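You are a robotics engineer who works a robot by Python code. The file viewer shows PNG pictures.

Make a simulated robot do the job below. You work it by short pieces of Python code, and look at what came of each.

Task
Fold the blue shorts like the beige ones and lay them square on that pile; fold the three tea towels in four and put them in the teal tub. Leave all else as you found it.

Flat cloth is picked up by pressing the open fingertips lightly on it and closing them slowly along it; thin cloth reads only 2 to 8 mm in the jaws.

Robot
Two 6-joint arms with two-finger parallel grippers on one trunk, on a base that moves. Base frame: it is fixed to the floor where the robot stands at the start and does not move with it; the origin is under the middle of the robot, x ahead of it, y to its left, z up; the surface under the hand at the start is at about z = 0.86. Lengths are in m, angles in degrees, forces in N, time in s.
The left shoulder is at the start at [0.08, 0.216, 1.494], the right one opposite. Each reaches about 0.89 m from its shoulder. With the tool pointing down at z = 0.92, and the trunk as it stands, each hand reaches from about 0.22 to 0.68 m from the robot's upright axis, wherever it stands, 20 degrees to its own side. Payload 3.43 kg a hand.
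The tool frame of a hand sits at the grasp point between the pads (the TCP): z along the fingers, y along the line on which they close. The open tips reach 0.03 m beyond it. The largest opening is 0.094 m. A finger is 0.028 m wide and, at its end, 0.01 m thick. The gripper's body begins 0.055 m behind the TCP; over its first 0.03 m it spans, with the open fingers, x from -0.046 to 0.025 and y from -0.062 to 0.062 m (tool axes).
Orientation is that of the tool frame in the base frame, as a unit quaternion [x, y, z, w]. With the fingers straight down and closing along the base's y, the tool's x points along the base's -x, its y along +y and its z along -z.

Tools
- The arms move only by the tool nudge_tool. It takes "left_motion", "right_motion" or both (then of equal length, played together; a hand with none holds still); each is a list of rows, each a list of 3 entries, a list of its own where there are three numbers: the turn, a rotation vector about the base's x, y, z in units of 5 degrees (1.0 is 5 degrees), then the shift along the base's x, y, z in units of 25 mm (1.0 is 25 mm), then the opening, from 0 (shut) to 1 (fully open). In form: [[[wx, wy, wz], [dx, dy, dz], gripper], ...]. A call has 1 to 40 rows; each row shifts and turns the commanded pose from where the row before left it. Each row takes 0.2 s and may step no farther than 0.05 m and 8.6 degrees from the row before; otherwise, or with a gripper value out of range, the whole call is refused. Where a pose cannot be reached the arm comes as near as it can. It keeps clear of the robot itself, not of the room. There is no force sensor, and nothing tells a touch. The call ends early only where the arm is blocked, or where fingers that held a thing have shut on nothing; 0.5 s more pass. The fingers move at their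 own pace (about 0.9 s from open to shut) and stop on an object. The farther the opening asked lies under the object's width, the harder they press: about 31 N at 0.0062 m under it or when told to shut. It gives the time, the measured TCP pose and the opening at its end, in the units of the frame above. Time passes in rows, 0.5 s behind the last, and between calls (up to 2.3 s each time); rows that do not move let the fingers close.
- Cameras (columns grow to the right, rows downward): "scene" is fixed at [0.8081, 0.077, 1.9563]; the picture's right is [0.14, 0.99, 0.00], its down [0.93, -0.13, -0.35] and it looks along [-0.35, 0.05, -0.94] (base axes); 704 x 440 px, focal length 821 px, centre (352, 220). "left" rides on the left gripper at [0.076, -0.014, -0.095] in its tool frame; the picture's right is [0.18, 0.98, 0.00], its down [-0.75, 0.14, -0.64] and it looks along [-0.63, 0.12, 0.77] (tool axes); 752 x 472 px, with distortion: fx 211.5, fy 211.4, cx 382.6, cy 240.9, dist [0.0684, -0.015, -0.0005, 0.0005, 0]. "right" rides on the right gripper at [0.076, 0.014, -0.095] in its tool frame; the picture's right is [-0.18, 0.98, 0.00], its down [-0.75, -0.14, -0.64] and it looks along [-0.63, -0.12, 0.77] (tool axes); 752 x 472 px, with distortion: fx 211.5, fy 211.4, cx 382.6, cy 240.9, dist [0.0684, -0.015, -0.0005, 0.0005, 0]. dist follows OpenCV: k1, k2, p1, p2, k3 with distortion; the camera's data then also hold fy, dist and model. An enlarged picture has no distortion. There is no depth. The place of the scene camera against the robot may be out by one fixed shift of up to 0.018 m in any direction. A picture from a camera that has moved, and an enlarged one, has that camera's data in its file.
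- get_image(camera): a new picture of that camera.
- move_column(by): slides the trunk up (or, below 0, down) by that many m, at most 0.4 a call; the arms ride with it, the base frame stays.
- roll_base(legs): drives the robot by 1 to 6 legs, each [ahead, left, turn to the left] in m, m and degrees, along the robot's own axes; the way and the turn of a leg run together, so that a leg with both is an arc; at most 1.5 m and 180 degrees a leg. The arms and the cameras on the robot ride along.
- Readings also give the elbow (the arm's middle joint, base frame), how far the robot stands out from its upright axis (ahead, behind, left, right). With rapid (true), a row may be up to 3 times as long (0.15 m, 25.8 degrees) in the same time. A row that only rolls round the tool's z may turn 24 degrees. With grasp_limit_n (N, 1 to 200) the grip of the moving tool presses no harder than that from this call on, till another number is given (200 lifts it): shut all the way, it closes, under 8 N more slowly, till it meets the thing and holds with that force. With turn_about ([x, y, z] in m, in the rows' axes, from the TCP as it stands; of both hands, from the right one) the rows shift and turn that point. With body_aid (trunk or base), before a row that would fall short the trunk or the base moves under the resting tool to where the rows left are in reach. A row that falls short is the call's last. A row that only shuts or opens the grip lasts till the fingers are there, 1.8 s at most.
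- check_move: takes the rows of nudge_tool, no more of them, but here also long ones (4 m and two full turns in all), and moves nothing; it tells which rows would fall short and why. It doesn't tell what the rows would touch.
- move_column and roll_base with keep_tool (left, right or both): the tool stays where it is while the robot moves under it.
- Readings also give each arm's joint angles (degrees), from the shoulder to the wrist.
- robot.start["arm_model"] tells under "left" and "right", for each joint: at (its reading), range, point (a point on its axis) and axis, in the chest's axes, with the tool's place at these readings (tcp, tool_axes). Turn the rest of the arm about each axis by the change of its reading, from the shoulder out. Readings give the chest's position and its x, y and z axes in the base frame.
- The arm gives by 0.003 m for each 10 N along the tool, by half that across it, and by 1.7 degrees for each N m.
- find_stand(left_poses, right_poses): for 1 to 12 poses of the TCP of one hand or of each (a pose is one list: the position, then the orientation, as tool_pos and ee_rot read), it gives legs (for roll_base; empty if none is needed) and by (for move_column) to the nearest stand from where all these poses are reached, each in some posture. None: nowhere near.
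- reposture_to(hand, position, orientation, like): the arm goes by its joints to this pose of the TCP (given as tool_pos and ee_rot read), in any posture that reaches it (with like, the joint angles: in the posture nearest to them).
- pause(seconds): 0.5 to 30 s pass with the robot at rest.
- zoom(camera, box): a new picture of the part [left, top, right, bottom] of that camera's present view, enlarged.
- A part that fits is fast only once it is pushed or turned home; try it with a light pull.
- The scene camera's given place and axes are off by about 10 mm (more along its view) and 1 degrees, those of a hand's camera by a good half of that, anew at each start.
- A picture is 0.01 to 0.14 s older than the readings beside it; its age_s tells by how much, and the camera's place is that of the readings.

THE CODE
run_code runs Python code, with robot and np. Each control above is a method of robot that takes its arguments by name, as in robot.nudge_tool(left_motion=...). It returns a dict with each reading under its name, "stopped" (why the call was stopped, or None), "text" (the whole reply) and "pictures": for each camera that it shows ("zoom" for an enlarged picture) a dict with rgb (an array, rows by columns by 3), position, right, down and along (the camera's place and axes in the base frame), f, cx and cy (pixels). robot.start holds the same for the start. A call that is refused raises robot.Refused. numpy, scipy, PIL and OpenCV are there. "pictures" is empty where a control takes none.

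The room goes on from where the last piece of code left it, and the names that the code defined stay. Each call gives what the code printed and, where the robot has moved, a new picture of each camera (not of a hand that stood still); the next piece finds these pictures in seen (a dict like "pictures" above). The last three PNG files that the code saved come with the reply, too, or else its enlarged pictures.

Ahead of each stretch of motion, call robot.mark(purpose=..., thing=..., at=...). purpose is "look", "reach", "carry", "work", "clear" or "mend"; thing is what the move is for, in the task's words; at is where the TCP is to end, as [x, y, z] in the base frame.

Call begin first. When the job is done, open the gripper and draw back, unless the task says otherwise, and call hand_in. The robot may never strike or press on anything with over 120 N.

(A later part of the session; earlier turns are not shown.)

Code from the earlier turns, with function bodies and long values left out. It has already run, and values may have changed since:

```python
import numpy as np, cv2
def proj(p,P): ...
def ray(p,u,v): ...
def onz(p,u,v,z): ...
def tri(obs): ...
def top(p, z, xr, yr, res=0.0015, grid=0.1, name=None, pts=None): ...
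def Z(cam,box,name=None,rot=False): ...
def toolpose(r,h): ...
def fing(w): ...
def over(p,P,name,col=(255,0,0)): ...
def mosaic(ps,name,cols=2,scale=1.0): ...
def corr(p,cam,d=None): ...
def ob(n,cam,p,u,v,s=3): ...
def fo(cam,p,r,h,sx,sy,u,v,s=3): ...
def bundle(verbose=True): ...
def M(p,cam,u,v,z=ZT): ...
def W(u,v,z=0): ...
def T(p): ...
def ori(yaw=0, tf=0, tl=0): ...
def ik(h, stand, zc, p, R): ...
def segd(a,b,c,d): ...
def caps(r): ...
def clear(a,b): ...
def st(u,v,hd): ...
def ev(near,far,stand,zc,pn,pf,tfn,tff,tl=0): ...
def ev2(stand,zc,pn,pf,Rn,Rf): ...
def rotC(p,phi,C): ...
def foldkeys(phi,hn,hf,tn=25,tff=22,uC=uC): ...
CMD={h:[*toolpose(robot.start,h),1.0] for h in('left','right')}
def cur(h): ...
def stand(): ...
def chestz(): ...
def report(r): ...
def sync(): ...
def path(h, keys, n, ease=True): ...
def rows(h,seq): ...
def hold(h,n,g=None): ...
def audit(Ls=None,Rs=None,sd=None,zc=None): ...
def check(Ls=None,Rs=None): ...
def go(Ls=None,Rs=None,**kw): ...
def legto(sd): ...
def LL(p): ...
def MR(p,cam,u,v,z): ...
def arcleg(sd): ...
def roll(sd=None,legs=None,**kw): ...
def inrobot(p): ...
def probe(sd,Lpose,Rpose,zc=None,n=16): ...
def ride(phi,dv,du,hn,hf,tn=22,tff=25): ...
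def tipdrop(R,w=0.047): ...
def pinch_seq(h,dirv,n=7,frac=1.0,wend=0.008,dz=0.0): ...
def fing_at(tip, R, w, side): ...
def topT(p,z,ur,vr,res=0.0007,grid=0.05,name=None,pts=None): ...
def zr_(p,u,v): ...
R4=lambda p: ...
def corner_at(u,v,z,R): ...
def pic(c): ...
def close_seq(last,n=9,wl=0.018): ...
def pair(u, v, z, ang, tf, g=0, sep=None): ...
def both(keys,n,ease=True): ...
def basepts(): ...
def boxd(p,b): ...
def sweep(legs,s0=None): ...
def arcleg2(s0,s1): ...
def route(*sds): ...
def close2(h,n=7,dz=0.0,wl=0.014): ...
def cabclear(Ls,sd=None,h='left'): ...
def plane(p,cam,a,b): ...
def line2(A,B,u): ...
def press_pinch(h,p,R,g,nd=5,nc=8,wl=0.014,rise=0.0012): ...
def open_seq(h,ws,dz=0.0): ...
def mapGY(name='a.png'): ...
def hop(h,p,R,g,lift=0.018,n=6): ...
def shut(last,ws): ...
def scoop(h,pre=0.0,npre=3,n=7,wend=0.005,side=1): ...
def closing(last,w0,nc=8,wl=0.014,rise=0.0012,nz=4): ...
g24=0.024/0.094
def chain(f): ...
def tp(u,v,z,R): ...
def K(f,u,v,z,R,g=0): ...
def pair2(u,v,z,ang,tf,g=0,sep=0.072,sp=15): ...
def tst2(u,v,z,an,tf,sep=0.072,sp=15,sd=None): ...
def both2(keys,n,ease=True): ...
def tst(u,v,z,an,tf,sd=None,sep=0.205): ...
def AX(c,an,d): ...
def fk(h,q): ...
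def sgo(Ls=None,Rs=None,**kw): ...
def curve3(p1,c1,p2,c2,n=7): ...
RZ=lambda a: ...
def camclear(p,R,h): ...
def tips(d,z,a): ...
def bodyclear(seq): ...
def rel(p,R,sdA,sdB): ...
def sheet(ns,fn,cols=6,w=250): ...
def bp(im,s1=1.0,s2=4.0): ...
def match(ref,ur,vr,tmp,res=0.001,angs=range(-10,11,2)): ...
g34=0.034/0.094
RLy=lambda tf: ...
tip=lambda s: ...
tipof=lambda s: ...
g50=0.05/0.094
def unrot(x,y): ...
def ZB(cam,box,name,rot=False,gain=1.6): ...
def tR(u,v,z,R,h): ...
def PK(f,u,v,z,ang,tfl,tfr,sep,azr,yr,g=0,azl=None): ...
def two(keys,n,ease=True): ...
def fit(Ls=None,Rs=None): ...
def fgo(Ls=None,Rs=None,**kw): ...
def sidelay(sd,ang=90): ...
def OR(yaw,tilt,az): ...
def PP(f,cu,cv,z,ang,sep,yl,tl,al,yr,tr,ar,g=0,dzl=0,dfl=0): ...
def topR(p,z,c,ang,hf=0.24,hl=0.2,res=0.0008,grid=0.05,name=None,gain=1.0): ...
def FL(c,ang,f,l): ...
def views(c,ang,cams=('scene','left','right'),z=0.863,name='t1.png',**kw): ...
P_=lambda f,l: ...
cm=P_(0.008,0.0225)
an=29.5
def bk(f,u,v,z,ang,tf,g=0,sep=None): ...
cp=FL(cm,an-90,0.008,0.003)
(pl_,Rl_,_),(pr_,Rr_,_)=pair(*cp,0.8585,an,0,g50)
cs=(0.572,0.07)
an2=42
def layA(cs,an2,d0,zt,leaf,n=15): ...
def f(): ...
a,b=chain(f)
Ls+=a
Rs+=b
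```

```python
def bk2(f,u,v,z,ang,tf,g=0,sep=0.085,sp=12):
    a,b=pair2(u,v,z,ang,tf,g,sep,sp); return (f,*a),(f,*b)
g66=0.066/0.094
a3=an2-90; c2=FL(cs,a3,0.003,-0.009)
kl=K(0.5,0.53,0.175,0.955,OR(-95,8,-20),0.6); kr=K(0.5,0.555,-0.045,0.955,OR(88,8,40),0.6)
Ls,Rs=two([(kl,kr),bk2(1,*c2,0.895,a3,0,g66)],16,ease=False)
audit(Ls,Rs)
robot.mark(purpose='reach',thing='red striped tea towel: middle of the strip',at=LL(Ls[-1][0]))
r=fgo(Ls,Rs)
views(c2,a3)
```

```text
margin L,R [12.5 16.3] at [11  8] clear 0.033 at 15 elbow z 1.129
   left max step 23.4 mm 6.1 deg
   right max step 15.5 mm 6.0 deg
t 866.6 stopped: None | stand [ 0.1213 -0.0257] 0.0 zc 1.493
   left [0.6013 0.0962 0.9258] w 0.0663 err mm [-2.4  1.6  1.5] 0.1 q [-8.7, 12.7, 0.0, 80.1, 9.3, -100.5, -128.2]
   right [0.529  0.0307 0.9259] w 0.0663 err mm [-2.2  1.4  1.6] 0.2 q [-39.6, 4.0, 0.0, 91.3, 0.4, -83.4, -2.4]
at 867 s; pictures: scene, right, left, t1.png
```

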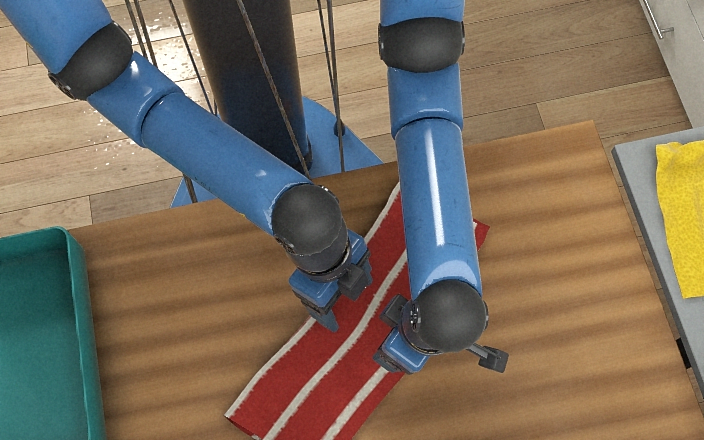

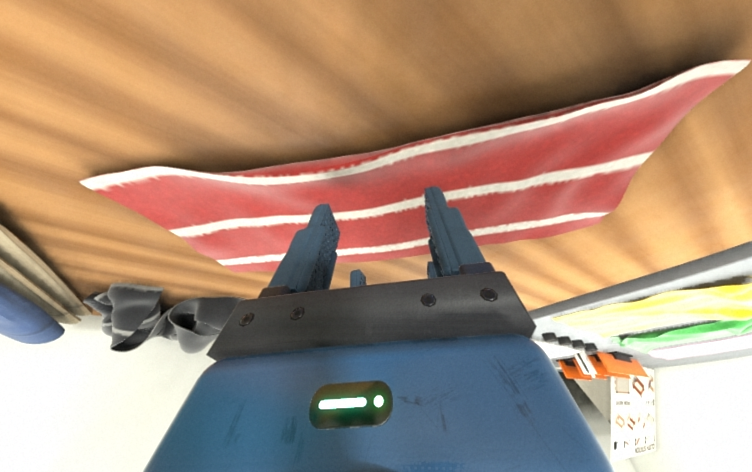

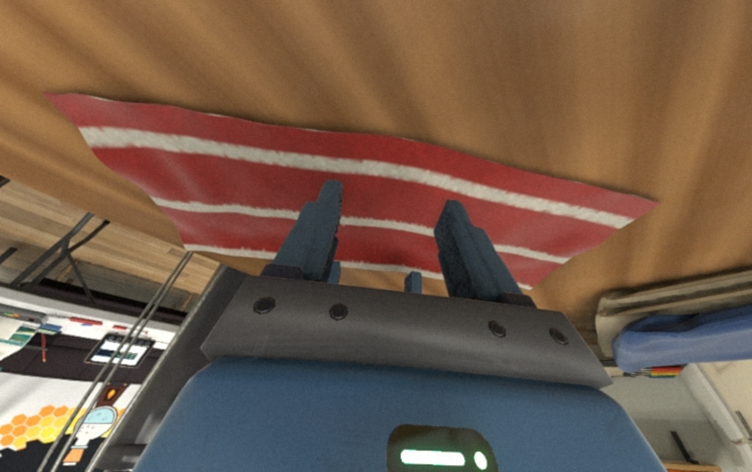

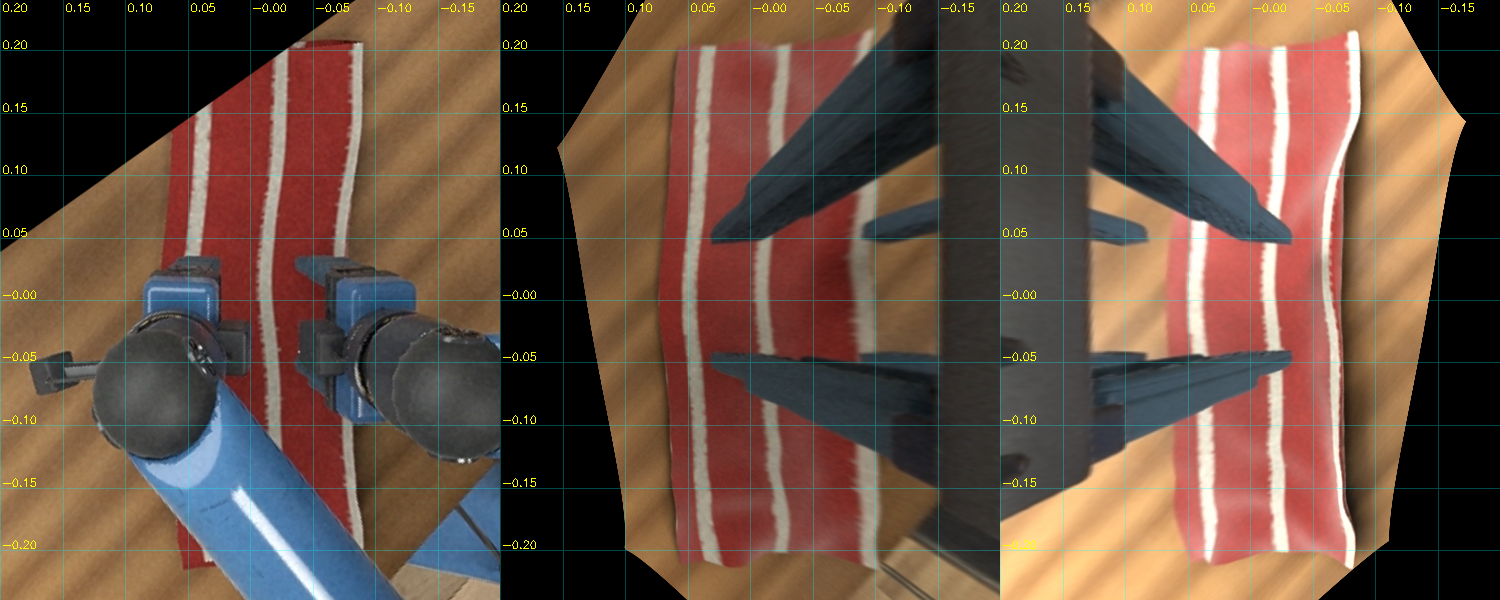

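```python
(pl_,Rl_,_),(pr_,Rr_,_)=pair2(*c2,0.8610,a3,0,g66,0.085,12)
Ls=press_pinch('left',pl_,Rl_,g66,nd=5,nc=9,wl=0.016,rise=0.0008); Rs=press_pinch('right',pr_,Rr_,g66,nd=5,nc=9,wl=0.016,rise=0.0008)
robot.mark(purpose='reach',thing='red striped tea towel: pinch the middle of the strip',at=LL(pl_))
r=fgo(Ls,Rs)
Ls,Rs=two([bk2(0.35,0.575,0.055,0.96,-45,10),bk2(0.65,0.62,0.02,1.07,-30,30),bk2(1,0.655,-0.026,1.14,0,42)],18)
audit(Ls,Rs)
```

```text
t 878.0 stopped: None | stand [ 0.1213 -0.0257] 0.0 zc 1.493
   left [0.602  0.0963 0.8967] w 0.0083 err mm [-1.7  1.8  5.6] 0.2 q [-8.6, 13.4, 0.0, 73.9, 9.2, -94.8, -129.0]
   right [0.5289 0.031  0.8945] w 0.0081 err mm [-2.4  1.7  3.4] 0.1 q [-39.6, 4.4, 0.0, 85.1, 0.6, -77.5, -2.5]
margin L,R [10.4 15.7] at [7 9] clear 0.032 at 13 elbow z 1.134
   left max step 28.7 mm 6.7 deg
   right max step 31.3 mm 6.7 deg
at 878 s; pictures: scene, right, left
```

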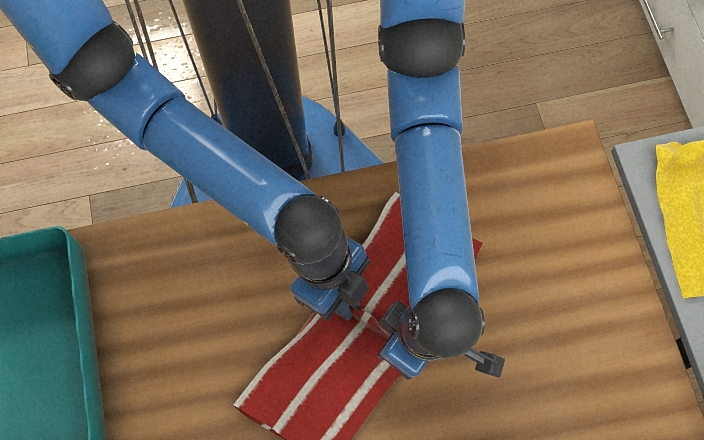

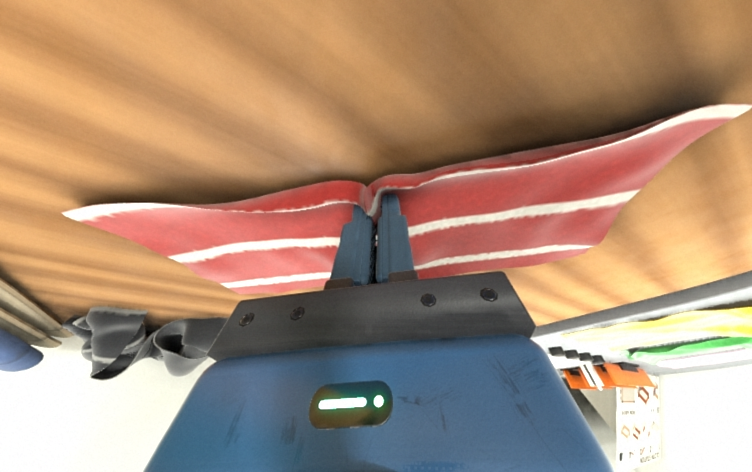

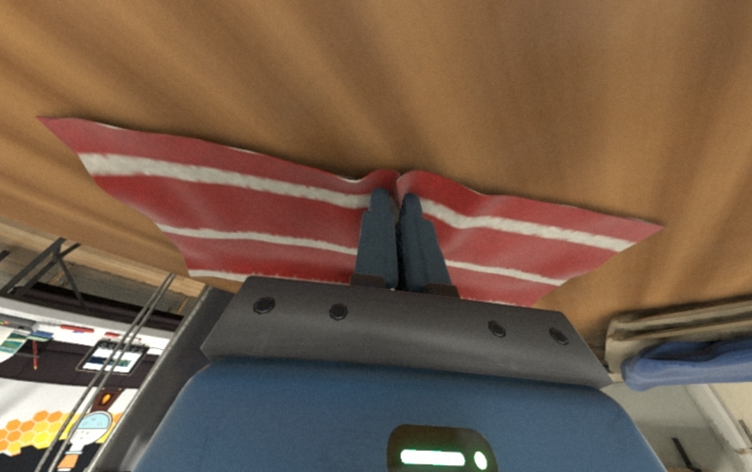

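```python
robot.mark(purpose='work',thing='red striped tea towel: second fold',at=LL(Ls[-1][0]))
r=fgo(Ls,Rs)
ps=ZB('scene',[170,280,400,440],'z2.png',False,1)
for sd_ in[st(0.05,-0.285,0),st(0.06,-0.27,-8),st(0.055,-0.29,-6),st(0.05,-0.30,-10)]:
    print(np.round(T([sd_[0],sd_[1],0])[:2],3),round(np.degrees(sd_[2])-5.6),sweep([[0,0,0.01]],sd_)['legR'],[tst2(u,-0.4135,z,0,tf,0.085,12,sd_) for u,z,tf in((0.625,1.14,42),(0.628,1.04,36),(0.53,0.945,30),(0.45,0.888,20),(0.425,0.875,8))])
```

```text
t 882.0 stopped: None | stand [ 0.1213 -0.0257] 0.0 zc 1.493
   left [0.6343 0.0236 1.1642] w 0.0047 err mm [-1.1  0.8  2.4] 0.5 q [-22.5, 2.9, 0.0, 127.9, -3.2, -87.2, -73.5]
   right [ 0.6341 -0.0739  1.1638] w 0.0036 err mm [-1.3  0.7  2. ] 0.3 q [-22.8, 3.0, 0.0, 127.8, -3.5, -87.3, -73.0]
[ 0.05  -0.285] 0 0.073 [(31.5, 23.1, 0.033), (41.8, 36.7, 0.033), (47.0, 36.7, 0.033), (45.5, 38.4, 0.033), (37.6, 31.5, 0.033)]
[ 0.06 -0.27] -8 0.089 [(28.9, 27.0, 0.033), (39.5, 37.6, 0.033), (45.5, 39.8, 0.033), (44.6, 41.0, 0.033), (37.4, 30.8, 0.033)]
[ 0.055 -0.29 ] -6 0.086 [(29.5, 26.4, 0.033), (39.9, 38.1, 0.033), (46.1, 39.4, 0.033), (45.1, 40.6, 0.033), (37.2, 31.6, 0.033)]
[ 0.05 -0.3 ] -10 0.099 [(28.7, 29.5, 0.033), (39.3, 39.3, 0.033), (44.0, 42.7, 0.033), (45.3, 43.4, 0.033), (37.1, 31.8, 0.033)]
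at 883 s; pictures: scene, right, left, z2.png
```

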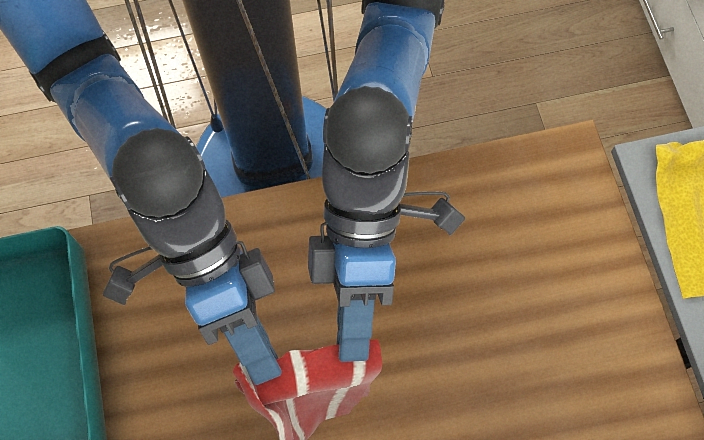

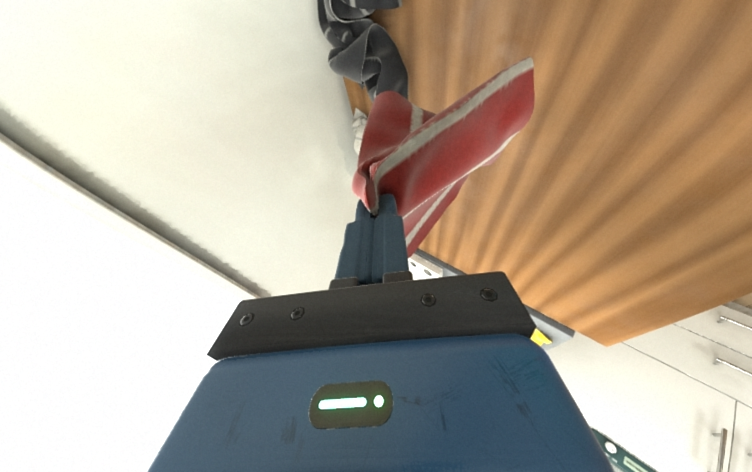

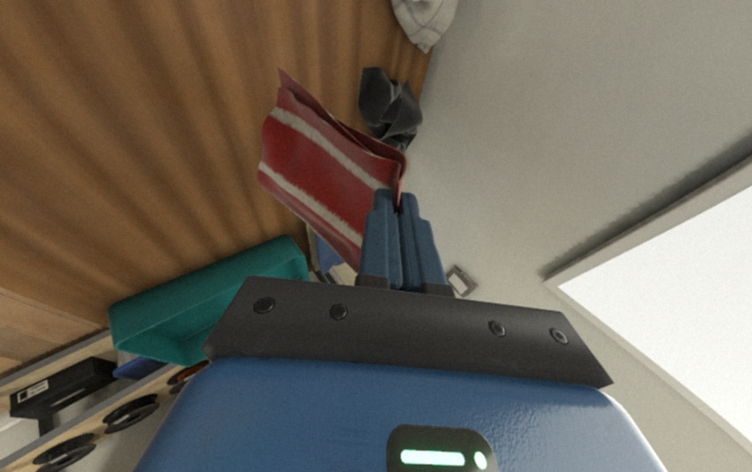

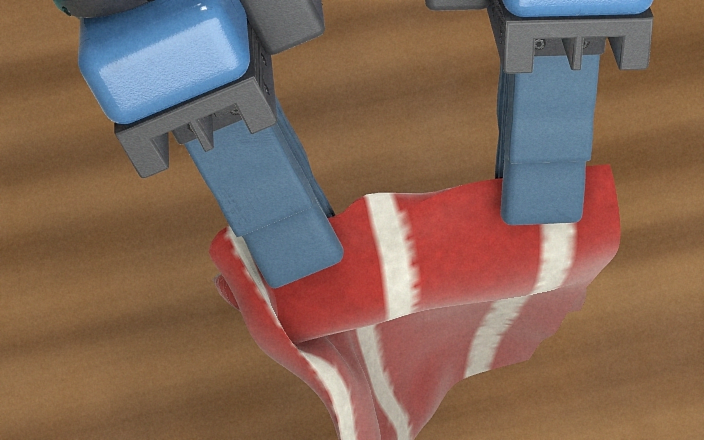

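```python
sdT=st(0.06,-0.27,-8); legs=route(sdT); print(sweep(legs))
assert min(sweep(legs).values())>0.04
robot.mark(purpose='carry',thing='red striped tea towel',at=LL(pair2(0.6,-0.4135,1.14,0,42,0,0.085,12)[0][0]))
r=roll(legs=legs)
Ls,Rs=two([bk2(1,0.60,-0.4135,1.135,0,40,0,0.087)],6)
audit(Ls,Rs); r=fgo(Ls,Rs)
pl=ZB('left',[220,40,460,290],'z1.png',False,1.2); pr=ZB('right',[320,30,600,290],'z3.png',False,0.9)
```

```text
{'legR': 0.078, 'legL': 0.092, 'cab': 0.767}
legs [[-0.044, -0.248, -8.0]]
t 886.1 stopped: None | stand [ 0.0602 -0.2703] -7.9 zc 1.493
   left [ 0.574  -0.2934  1.1639] w 0.0047 err mm [0. 0. 0.] 0.0 q [-22.6, 2.9, 0.0, 127.9, -3.4, -87.3, -73.2]
   right [ 0.5606 -0.3899  1.1641] w 0.0036 err mm [0. 0. 0.] 0.0 q [-23.0, 3.0, 0.0, 127.8, -3.6, -87.4, -72.8]
margin L,R [20.7 19.7] at [0 0] clear 0.033 at 0 elbow z 1.134
   left max step 14.5 mm 1.7 deg
   right max step 15.6 mm 1.7 deg
t 888.5 stopped: None | stand [ 0.0602 -0.2701] -7.8 zc 1.493
   left [ 0.5824 -0.3637  1.1575] w 0.0047 err mm [1.2 0.2 0. ] 0.4 q [-33.8, 11.0, 0.0, 117.2, -14.9, -89.1, -58.0]
   right [ 0.5818 -0.4616  1.1568] w 0.0036 err mm [ 0.5  1.7 -0.7] 0.4 q [-6.4, 5.6, 0.0, 124.1, 13.2, -89.7, -91.2]
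at 889 s; pictures: scene, right, left, z1.png, z3.png
```

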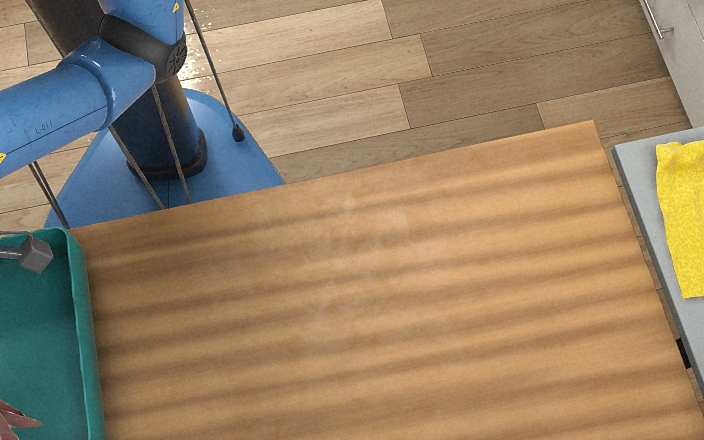

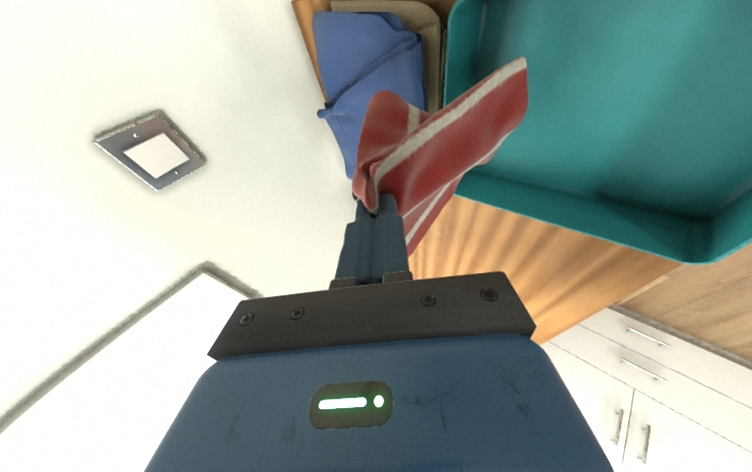

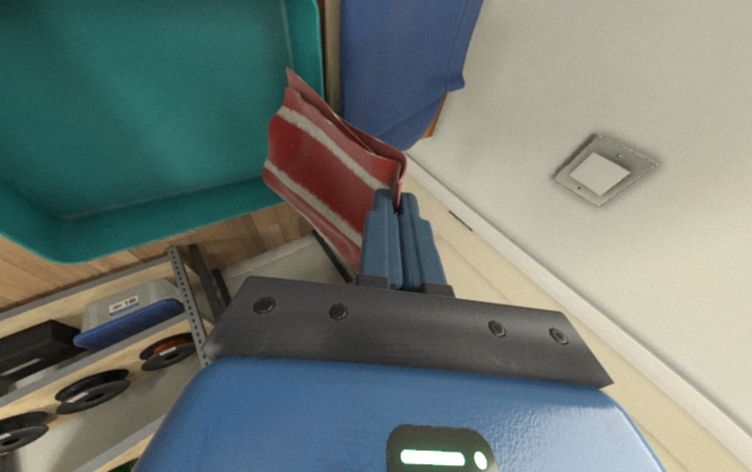

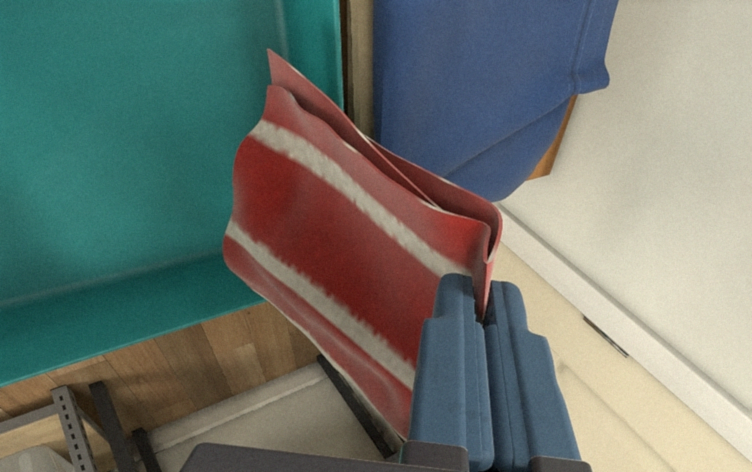

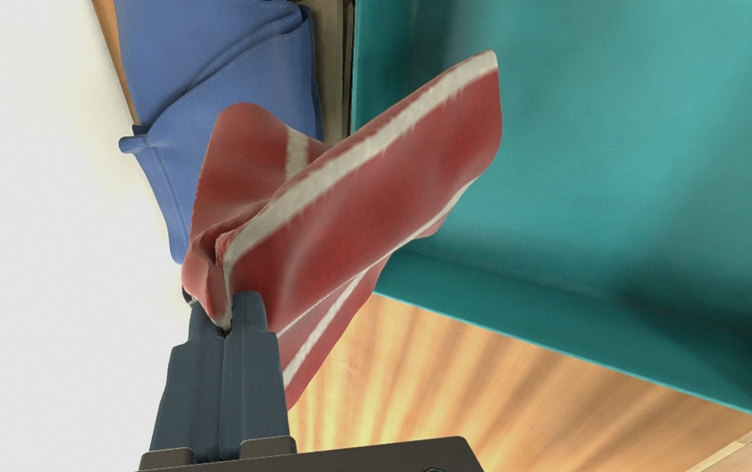

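```python
vt=-0.4135
keys=[bk2(0.2,0.574,vt,1.075,0,36),bk2(0.34,0.612,vt,1.046,0,36),bk2(0.44,0.602,vt,1.022,0,36),bk2(0.6,0.555,vt,0.982,0,33),bk2(0.8,0.492,vt,0.925,0,27),bk2(1,0.442,vt,0.886,0,18)]
Ls,Rs=two(keys,22)
audit(Ls,Rs); print(bodyclear(Ls),bodyclear(Rs),min(camclear(p,R,'left') for p,R,g in Ls),min(camclear(p,R,'right') for p,R,g in Rs))
robot.mark(purpose='carry',thing='red striped tea towel: into the teal tub',at=LL(Ls[-1][0]))
r=fgo(Ls,Rs)
```

```text
margin L,R [26.3 22.9] at [0 0] clear 0.033 at 17 elbow z 1.129
   left max step 23.2 mm 1.8 deg
   right max step 23.2 mm 1.8 deg
0.005 0.005 0.039 0.041
t 894.0 stopped: None | stand [ 0.0602 -0.2701] -7.8 zc 1.493
   left [ 0.4334 -0.363   0.9138] w 0.0047 err mm [ 0.3  1.8 -0.1] 0.4 q [-43.6, -5.5, 0.0, 97.7, -6.3, -71.4, -39.5]
   right [ 0.4328 -0.4602  0.9142] w 0.0034 err mm [-0.4  2.   0.3] 0.1 q [-6.2, -15.3, 0.0, 106.8, 13.0, -74.1, -95.3]
at 894 s; pictures: scene, right, left
```

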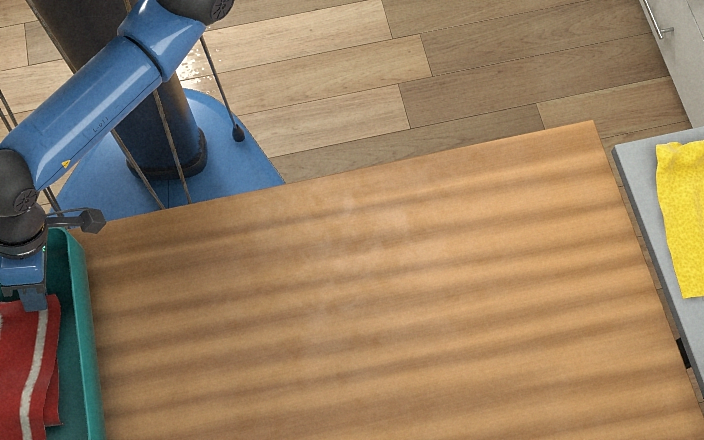

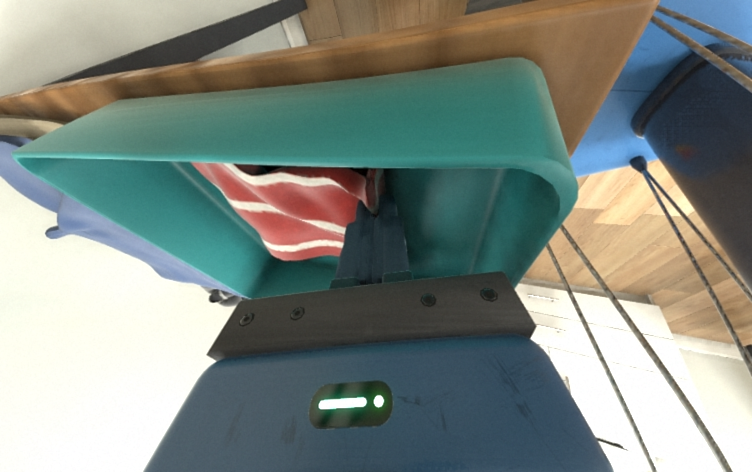

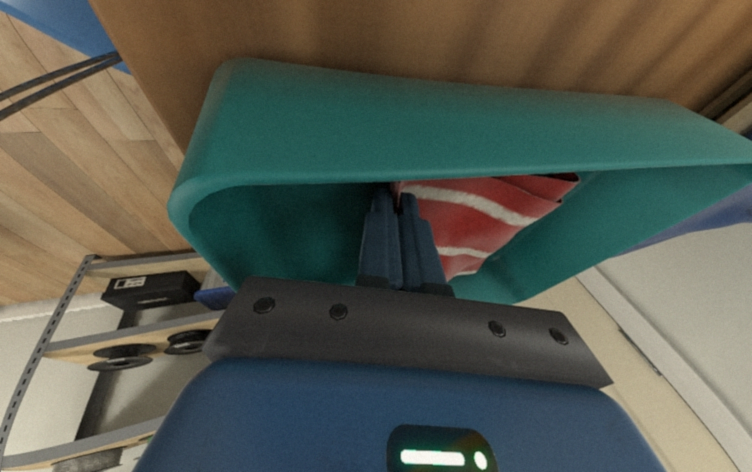

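```python
g26=0.026/0.094
keys=[bk2(0.25,0.440,vt,0.886,0,16,g26),bk2(0.7,0.418,vt,0.882,0,4,g26),bk2(1,0.408,vt,0.8755,0,0,g26)]
Ls,Rs=two(keys,8,ease=False)
def f():
    CMD['left']=list(Ls[-1]); CMD['right']=list(Rs[-1])
    return two([bk2(0.4,0.415,vt,0.92,0,2,g26),bk2(1,0.50,vt,0.985,0,15,g26,0.12)],8)
a,b=chain(f); Ls+=a; Rs+=b
audit(Ls,Rs); print(bodyclear(Ls),bodyclear(Rs))
robot.mark(purpose='clear',thing='red striped tea towel',at=LL(Ls[-1][0]))
r=fgo(Ls,Rs)
views((0.51,-0.4135),0,z=0.872,hf=0.17,hl=0.13,res=0.0006)
```

```text
margin L,R [22.6 15.2] at [13 12] clear 0.033 at 9 elbow z 1.129
   left max step 26.3 mm 3.9 deg
   right max step 26.3 mm 3.9 deg
0.0061 0.0061
t 898.6 stopped: None | stand [ 0.0602 -0.2701] -7.8 zc 1.493
   left [ 0.4921 -0.3442  1.0137] w 0.0255 err mm [-0.6  3.1  0.4] 0.2 q [-33.0, 1.3, 0.0, 109.0, -0.3, -91.3, -50.8]
   right [ 0.4919 -0.4781  1.0137] w 0.0265 err mm [-0.7  1.6  0.4] 0.3 q [-3.6, -2.8, 0.0, 113.6, 13.0, -96.8, -92.7]
at 899 s; pictures: scene, right, left, t1.png
```

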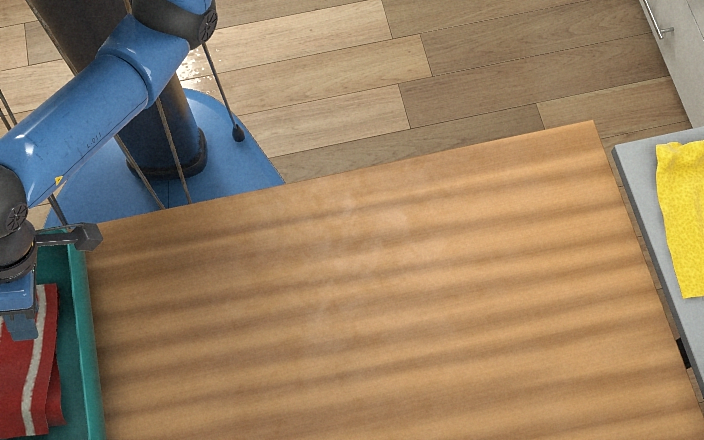

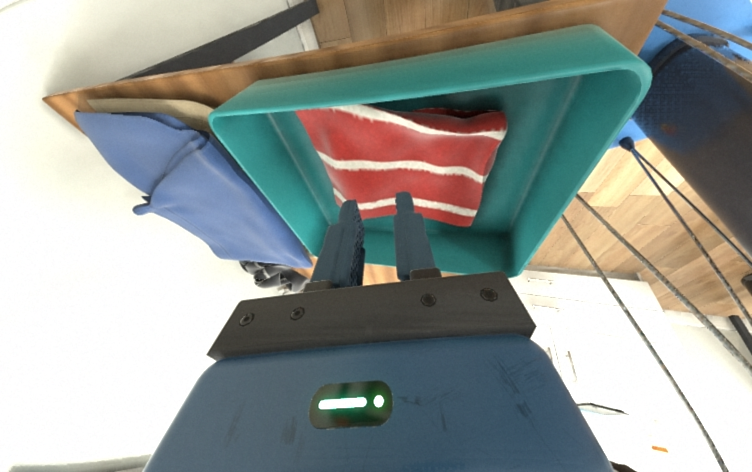

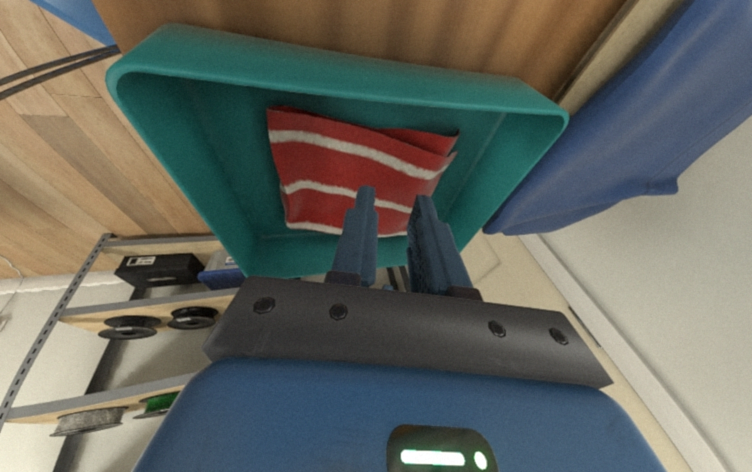

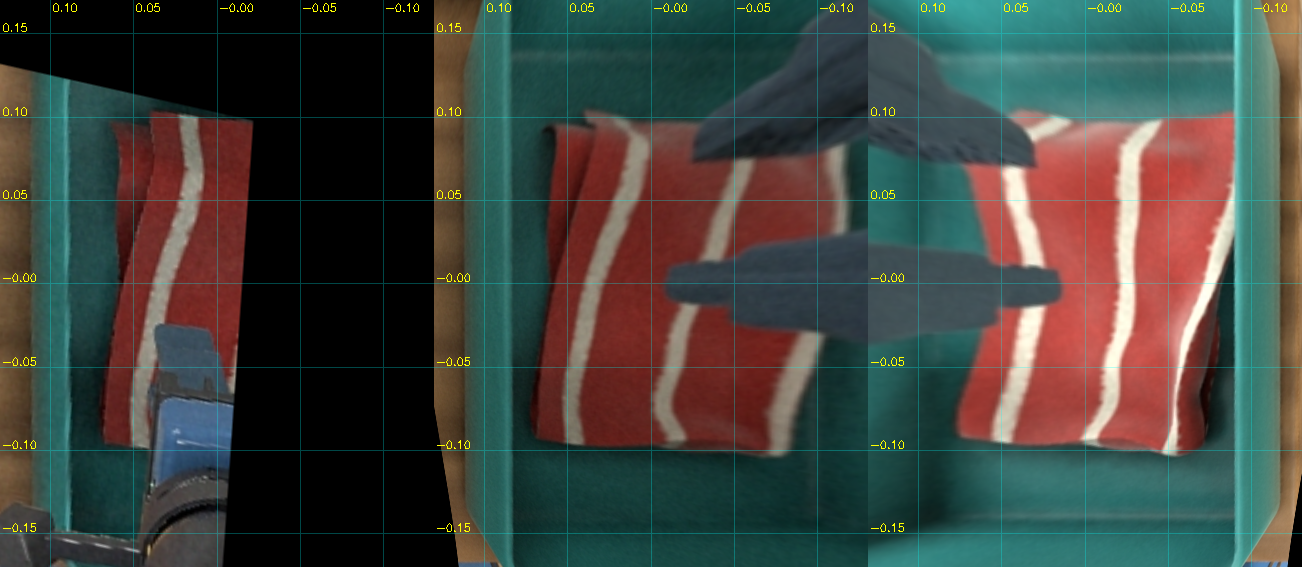

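```python
ps=pic('scene'); pl=pic('left'); pr=pic('right')
from PIL import Image
Image.fromarray(ps['rgb']).resize((1408,880),Image.LANCZOS).save('s.png')
Image.fromarray(pl['rgb']).resize((1504,944),Image.LANCZOS).save('l.png')
Image.fromarray(pr['rgb']).resize((1504,944),Image.LANCZOS).save('r.png')
```

```text
at 899 s; pictures: s.png, l.png, r.png
```

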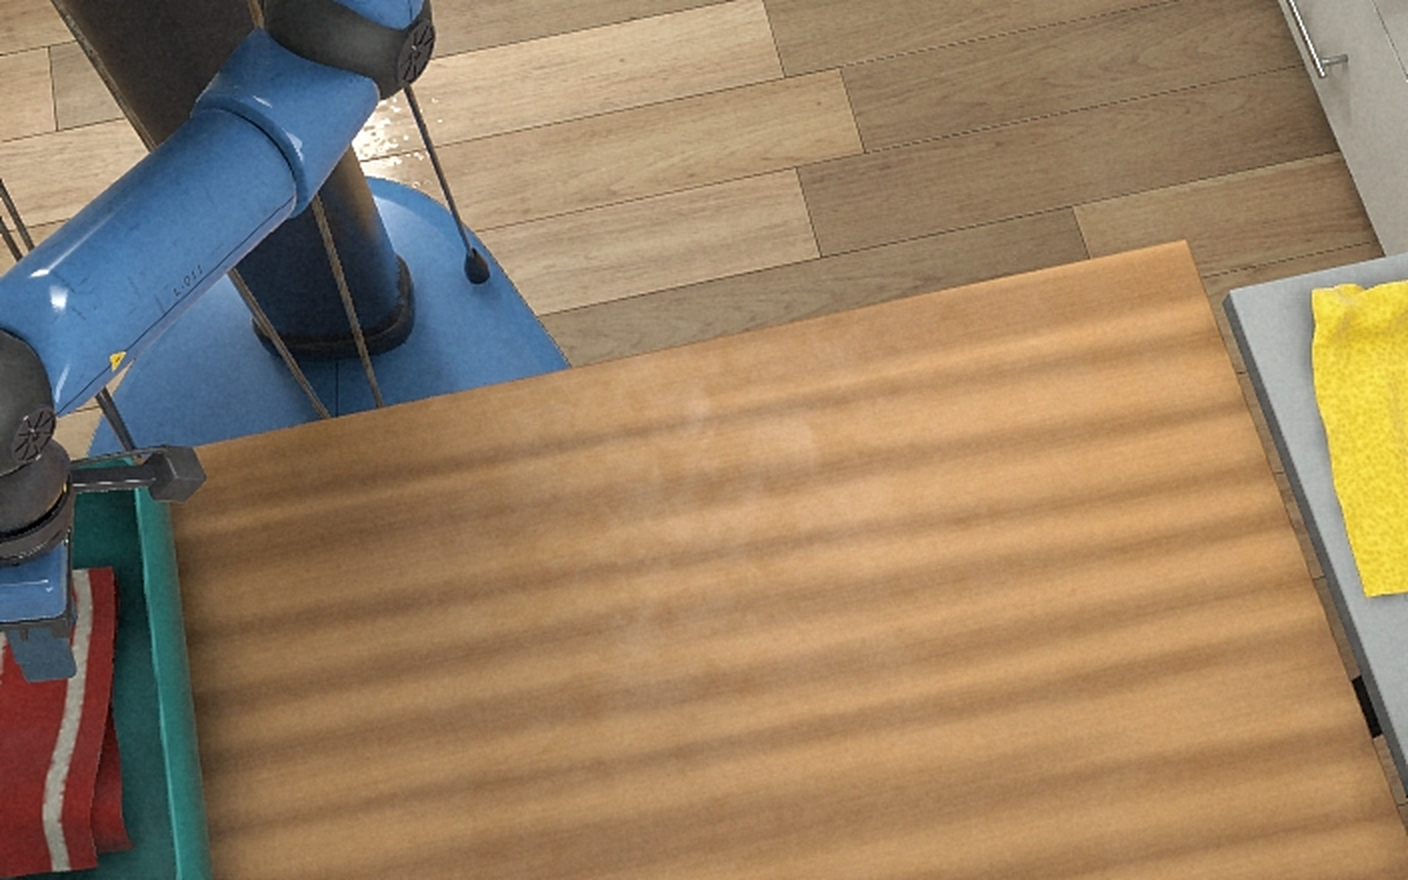

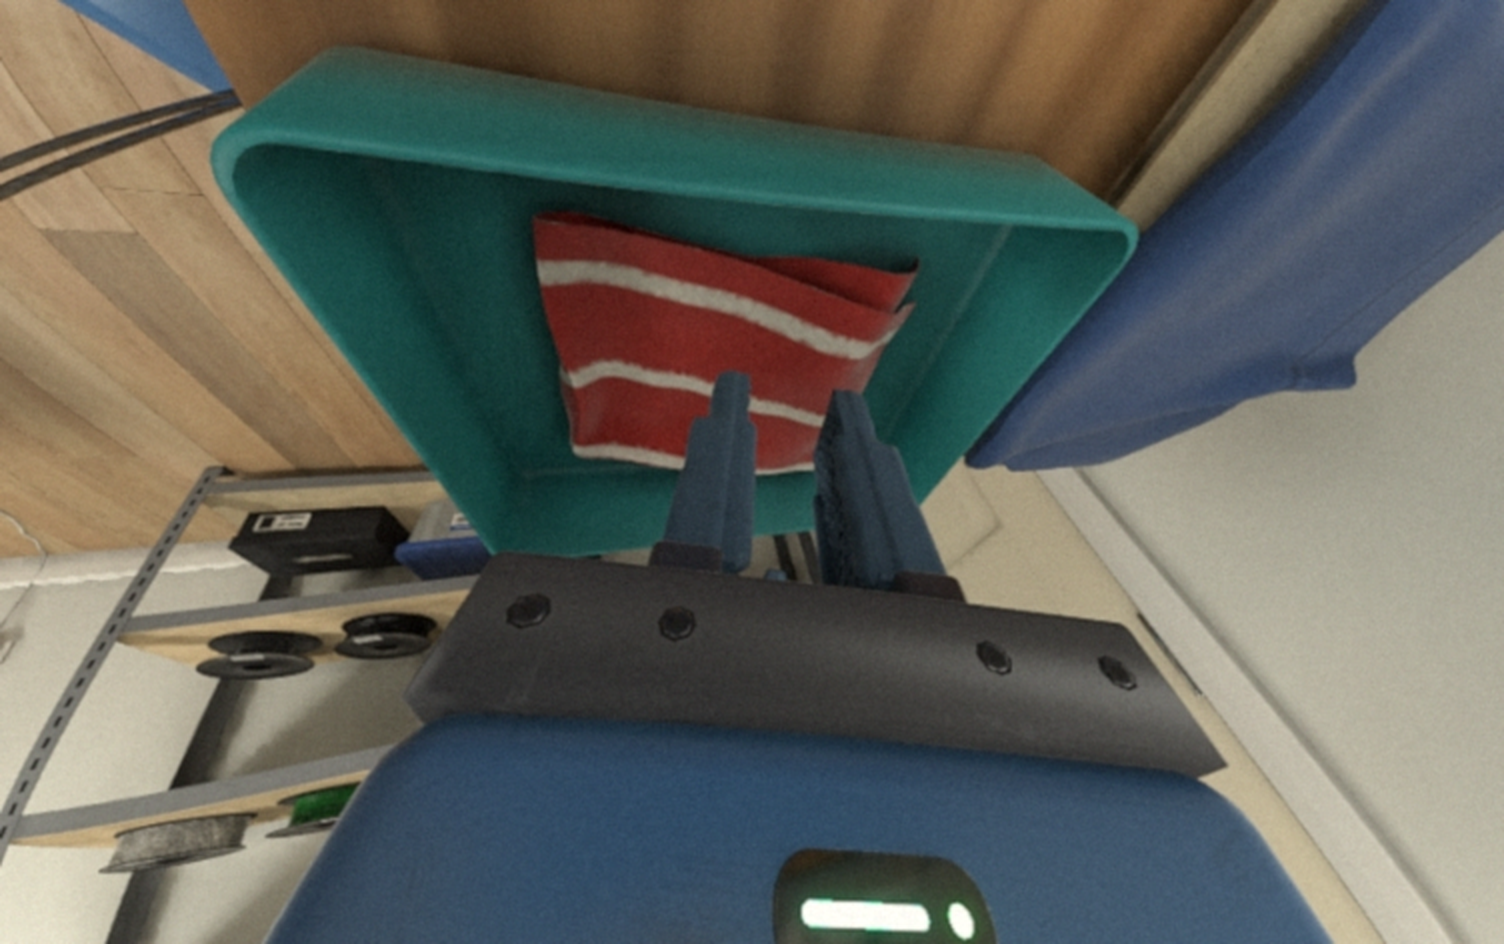

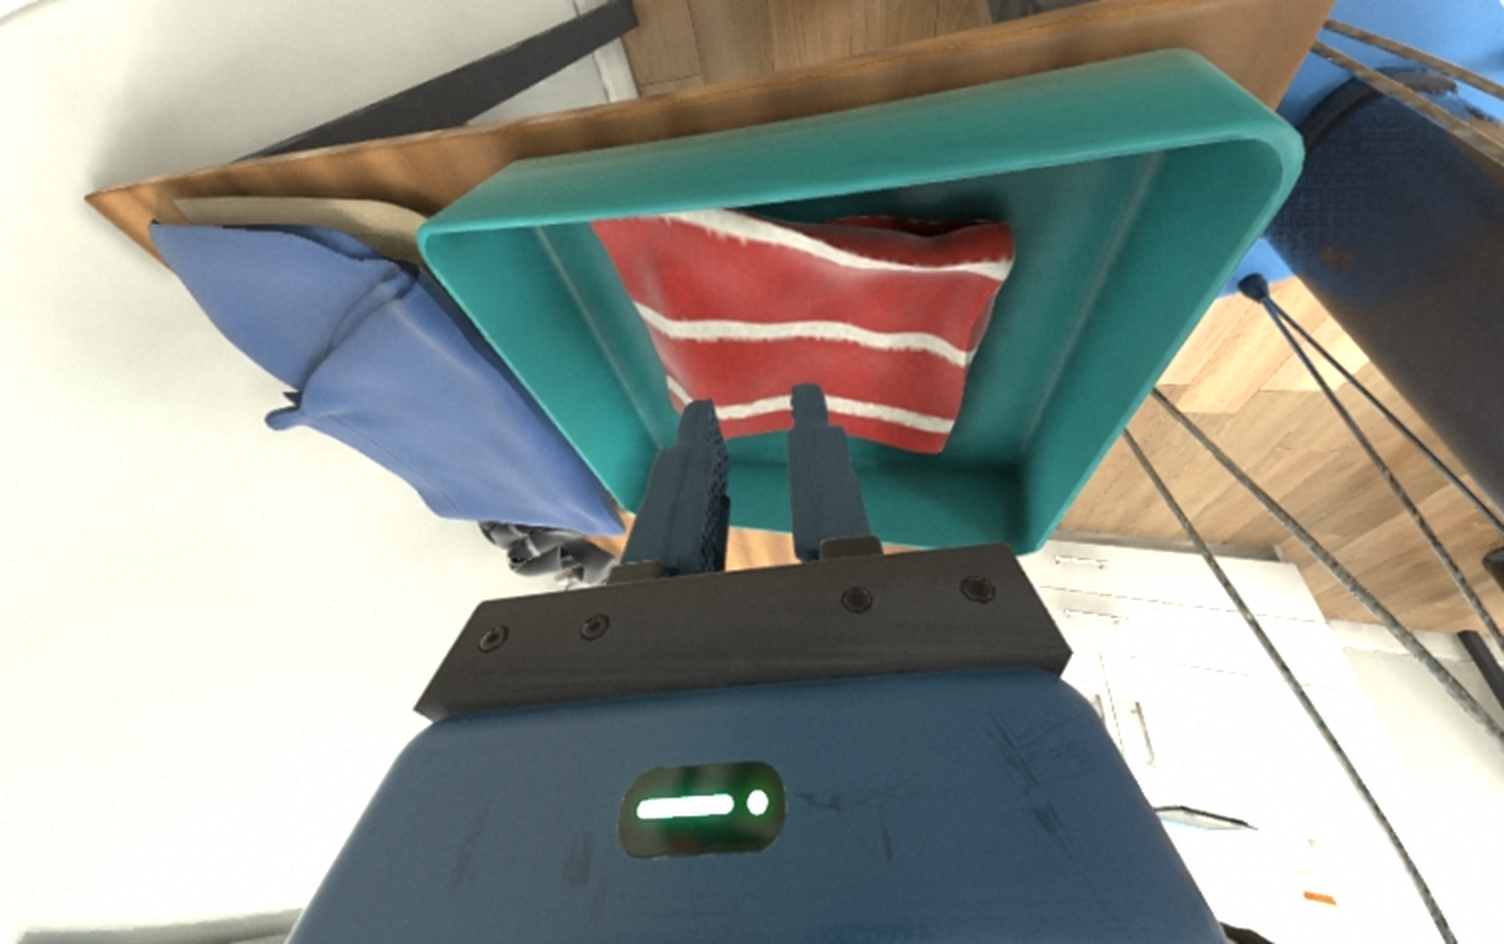

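```python
views((0.51,-0.41),0,cams=('scene','left','right'),z=0.868,hf=0.17,hl=0.14,res=0.0005)
```

```text
at 899 s; pictures: t1.png
```

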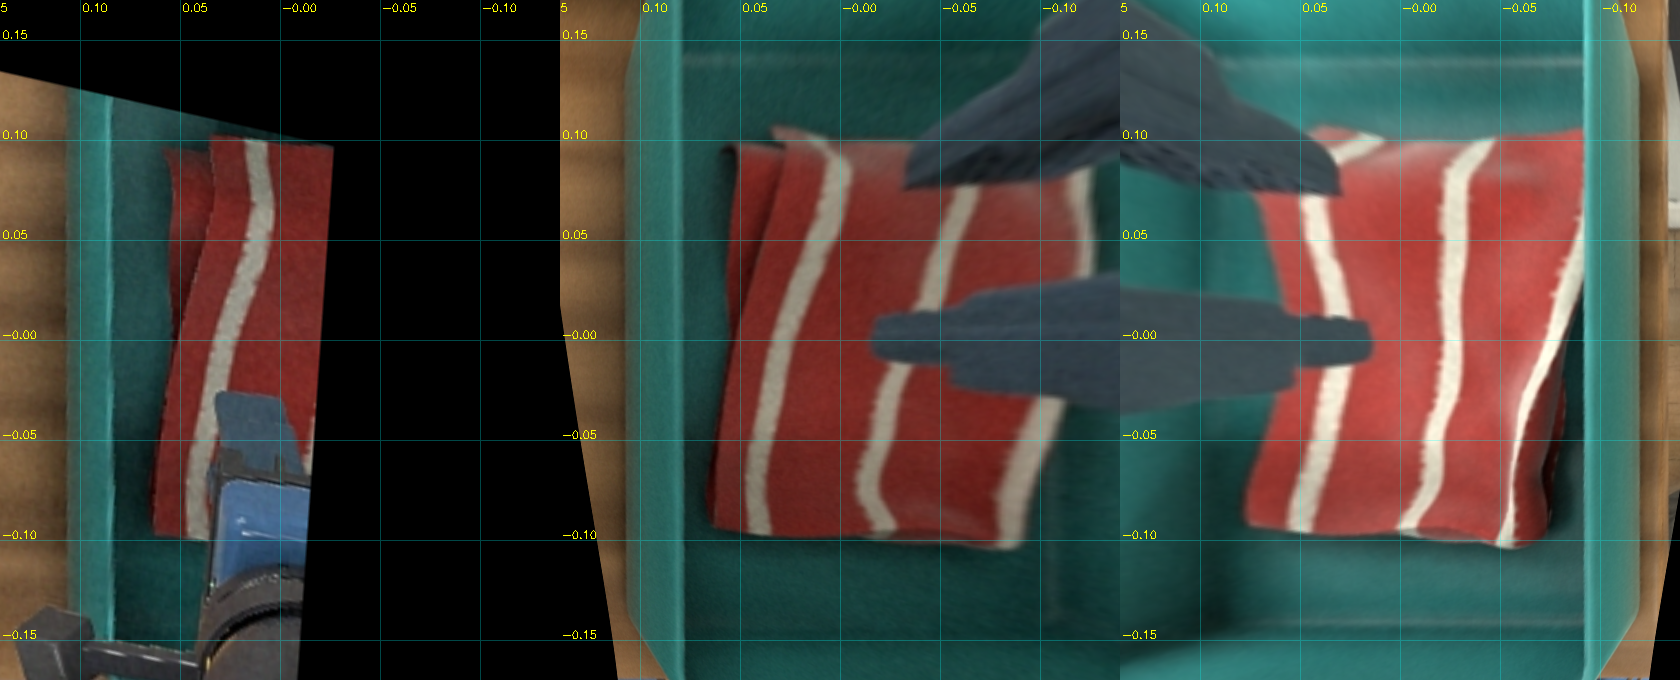

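```python
legs=route(st(0.125,-0.02,0)); print(legs, sweep(legs))
robot.mark(purpose='reach',thing='white checked tea towel',at=[float(x) for x in W(0.80,0.12,0.95)])
r=roll(legs=legs)
print(stand(), T([stand()[0],stand()[1],0]), np.degrees(stand()[2])-5.6)
for h in CMD: print(h,T(tipof(CMD[h])))
```

```text
[[0.04764486339648966, 0.2540888731360896, 7.8]] {'legR': 0.077, 'legL': 0.079, 'cab': 0.755}
legs [[0.048, 0.254, 7.8]]
t 901.1 stopped: None | stand [ 0.1268 -0.0177] -0.1 zc 1.493
   left [ 0.5639 -0.0333  1.0132] w 0.0255 err mm [0. 0. 0.] 0.0 q [-33.0, 1.4, 0.0, 108.9, -0.3, -91.2, -50.8]
   right [ 0.5817 -0.1659  1.0138] w 0.0265 err mm [0. 0. 0.] 0.0 q [-3.6, -2.8, 0.0, 113.6, 13.0, -96.8, -92.7]
(0.1279, -0.0052, np.float64(0.09599310885968812)) [ 0.1268 -0.0177  0.    ] -0.09999999999999964
left [ 0.5723 -0.0386  0.9849]
right [ 0.5883 -0.1587  0.9854]
at 901 s; pictures: scene, right, left
```

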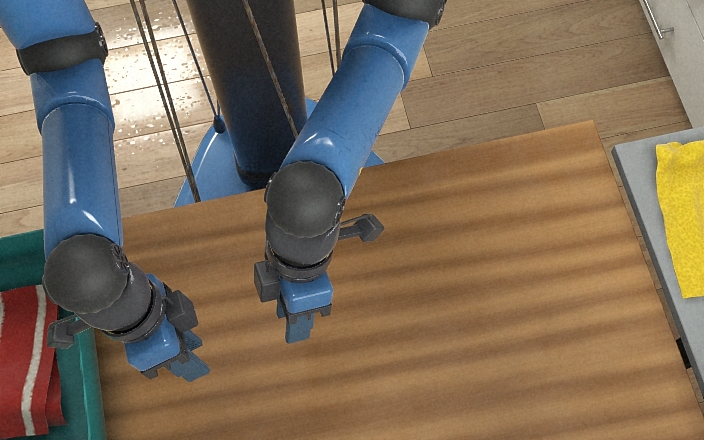

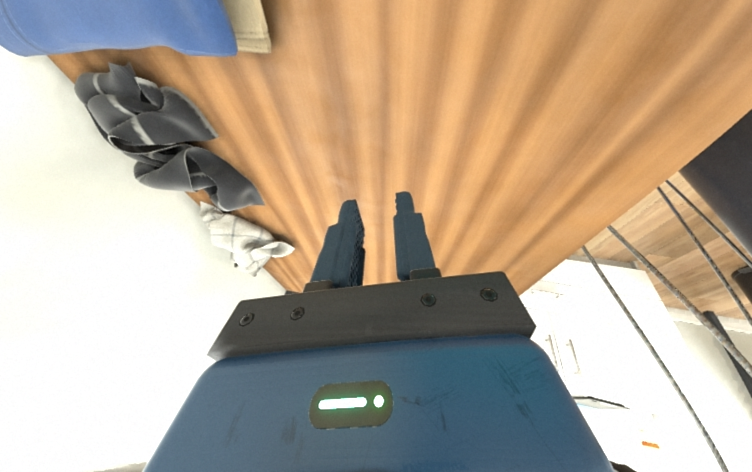

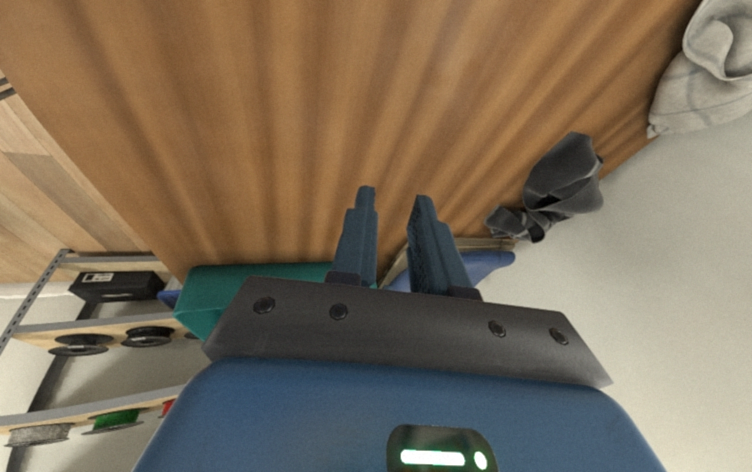

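```python
a=ZB('right',[60,40,300,290],'a.png',gain=1.2)
b=ZB('left',[470,90,640,260],'b.png',gain=2.2)
pr=corr(pic('right'),'right')
topT(pr,0.865,(0.70,1.02),(-0.25,0.35),res=0.0005,name='c.png')
```

```text
at 901 s; pictures: a.png, b.png, c.png
```

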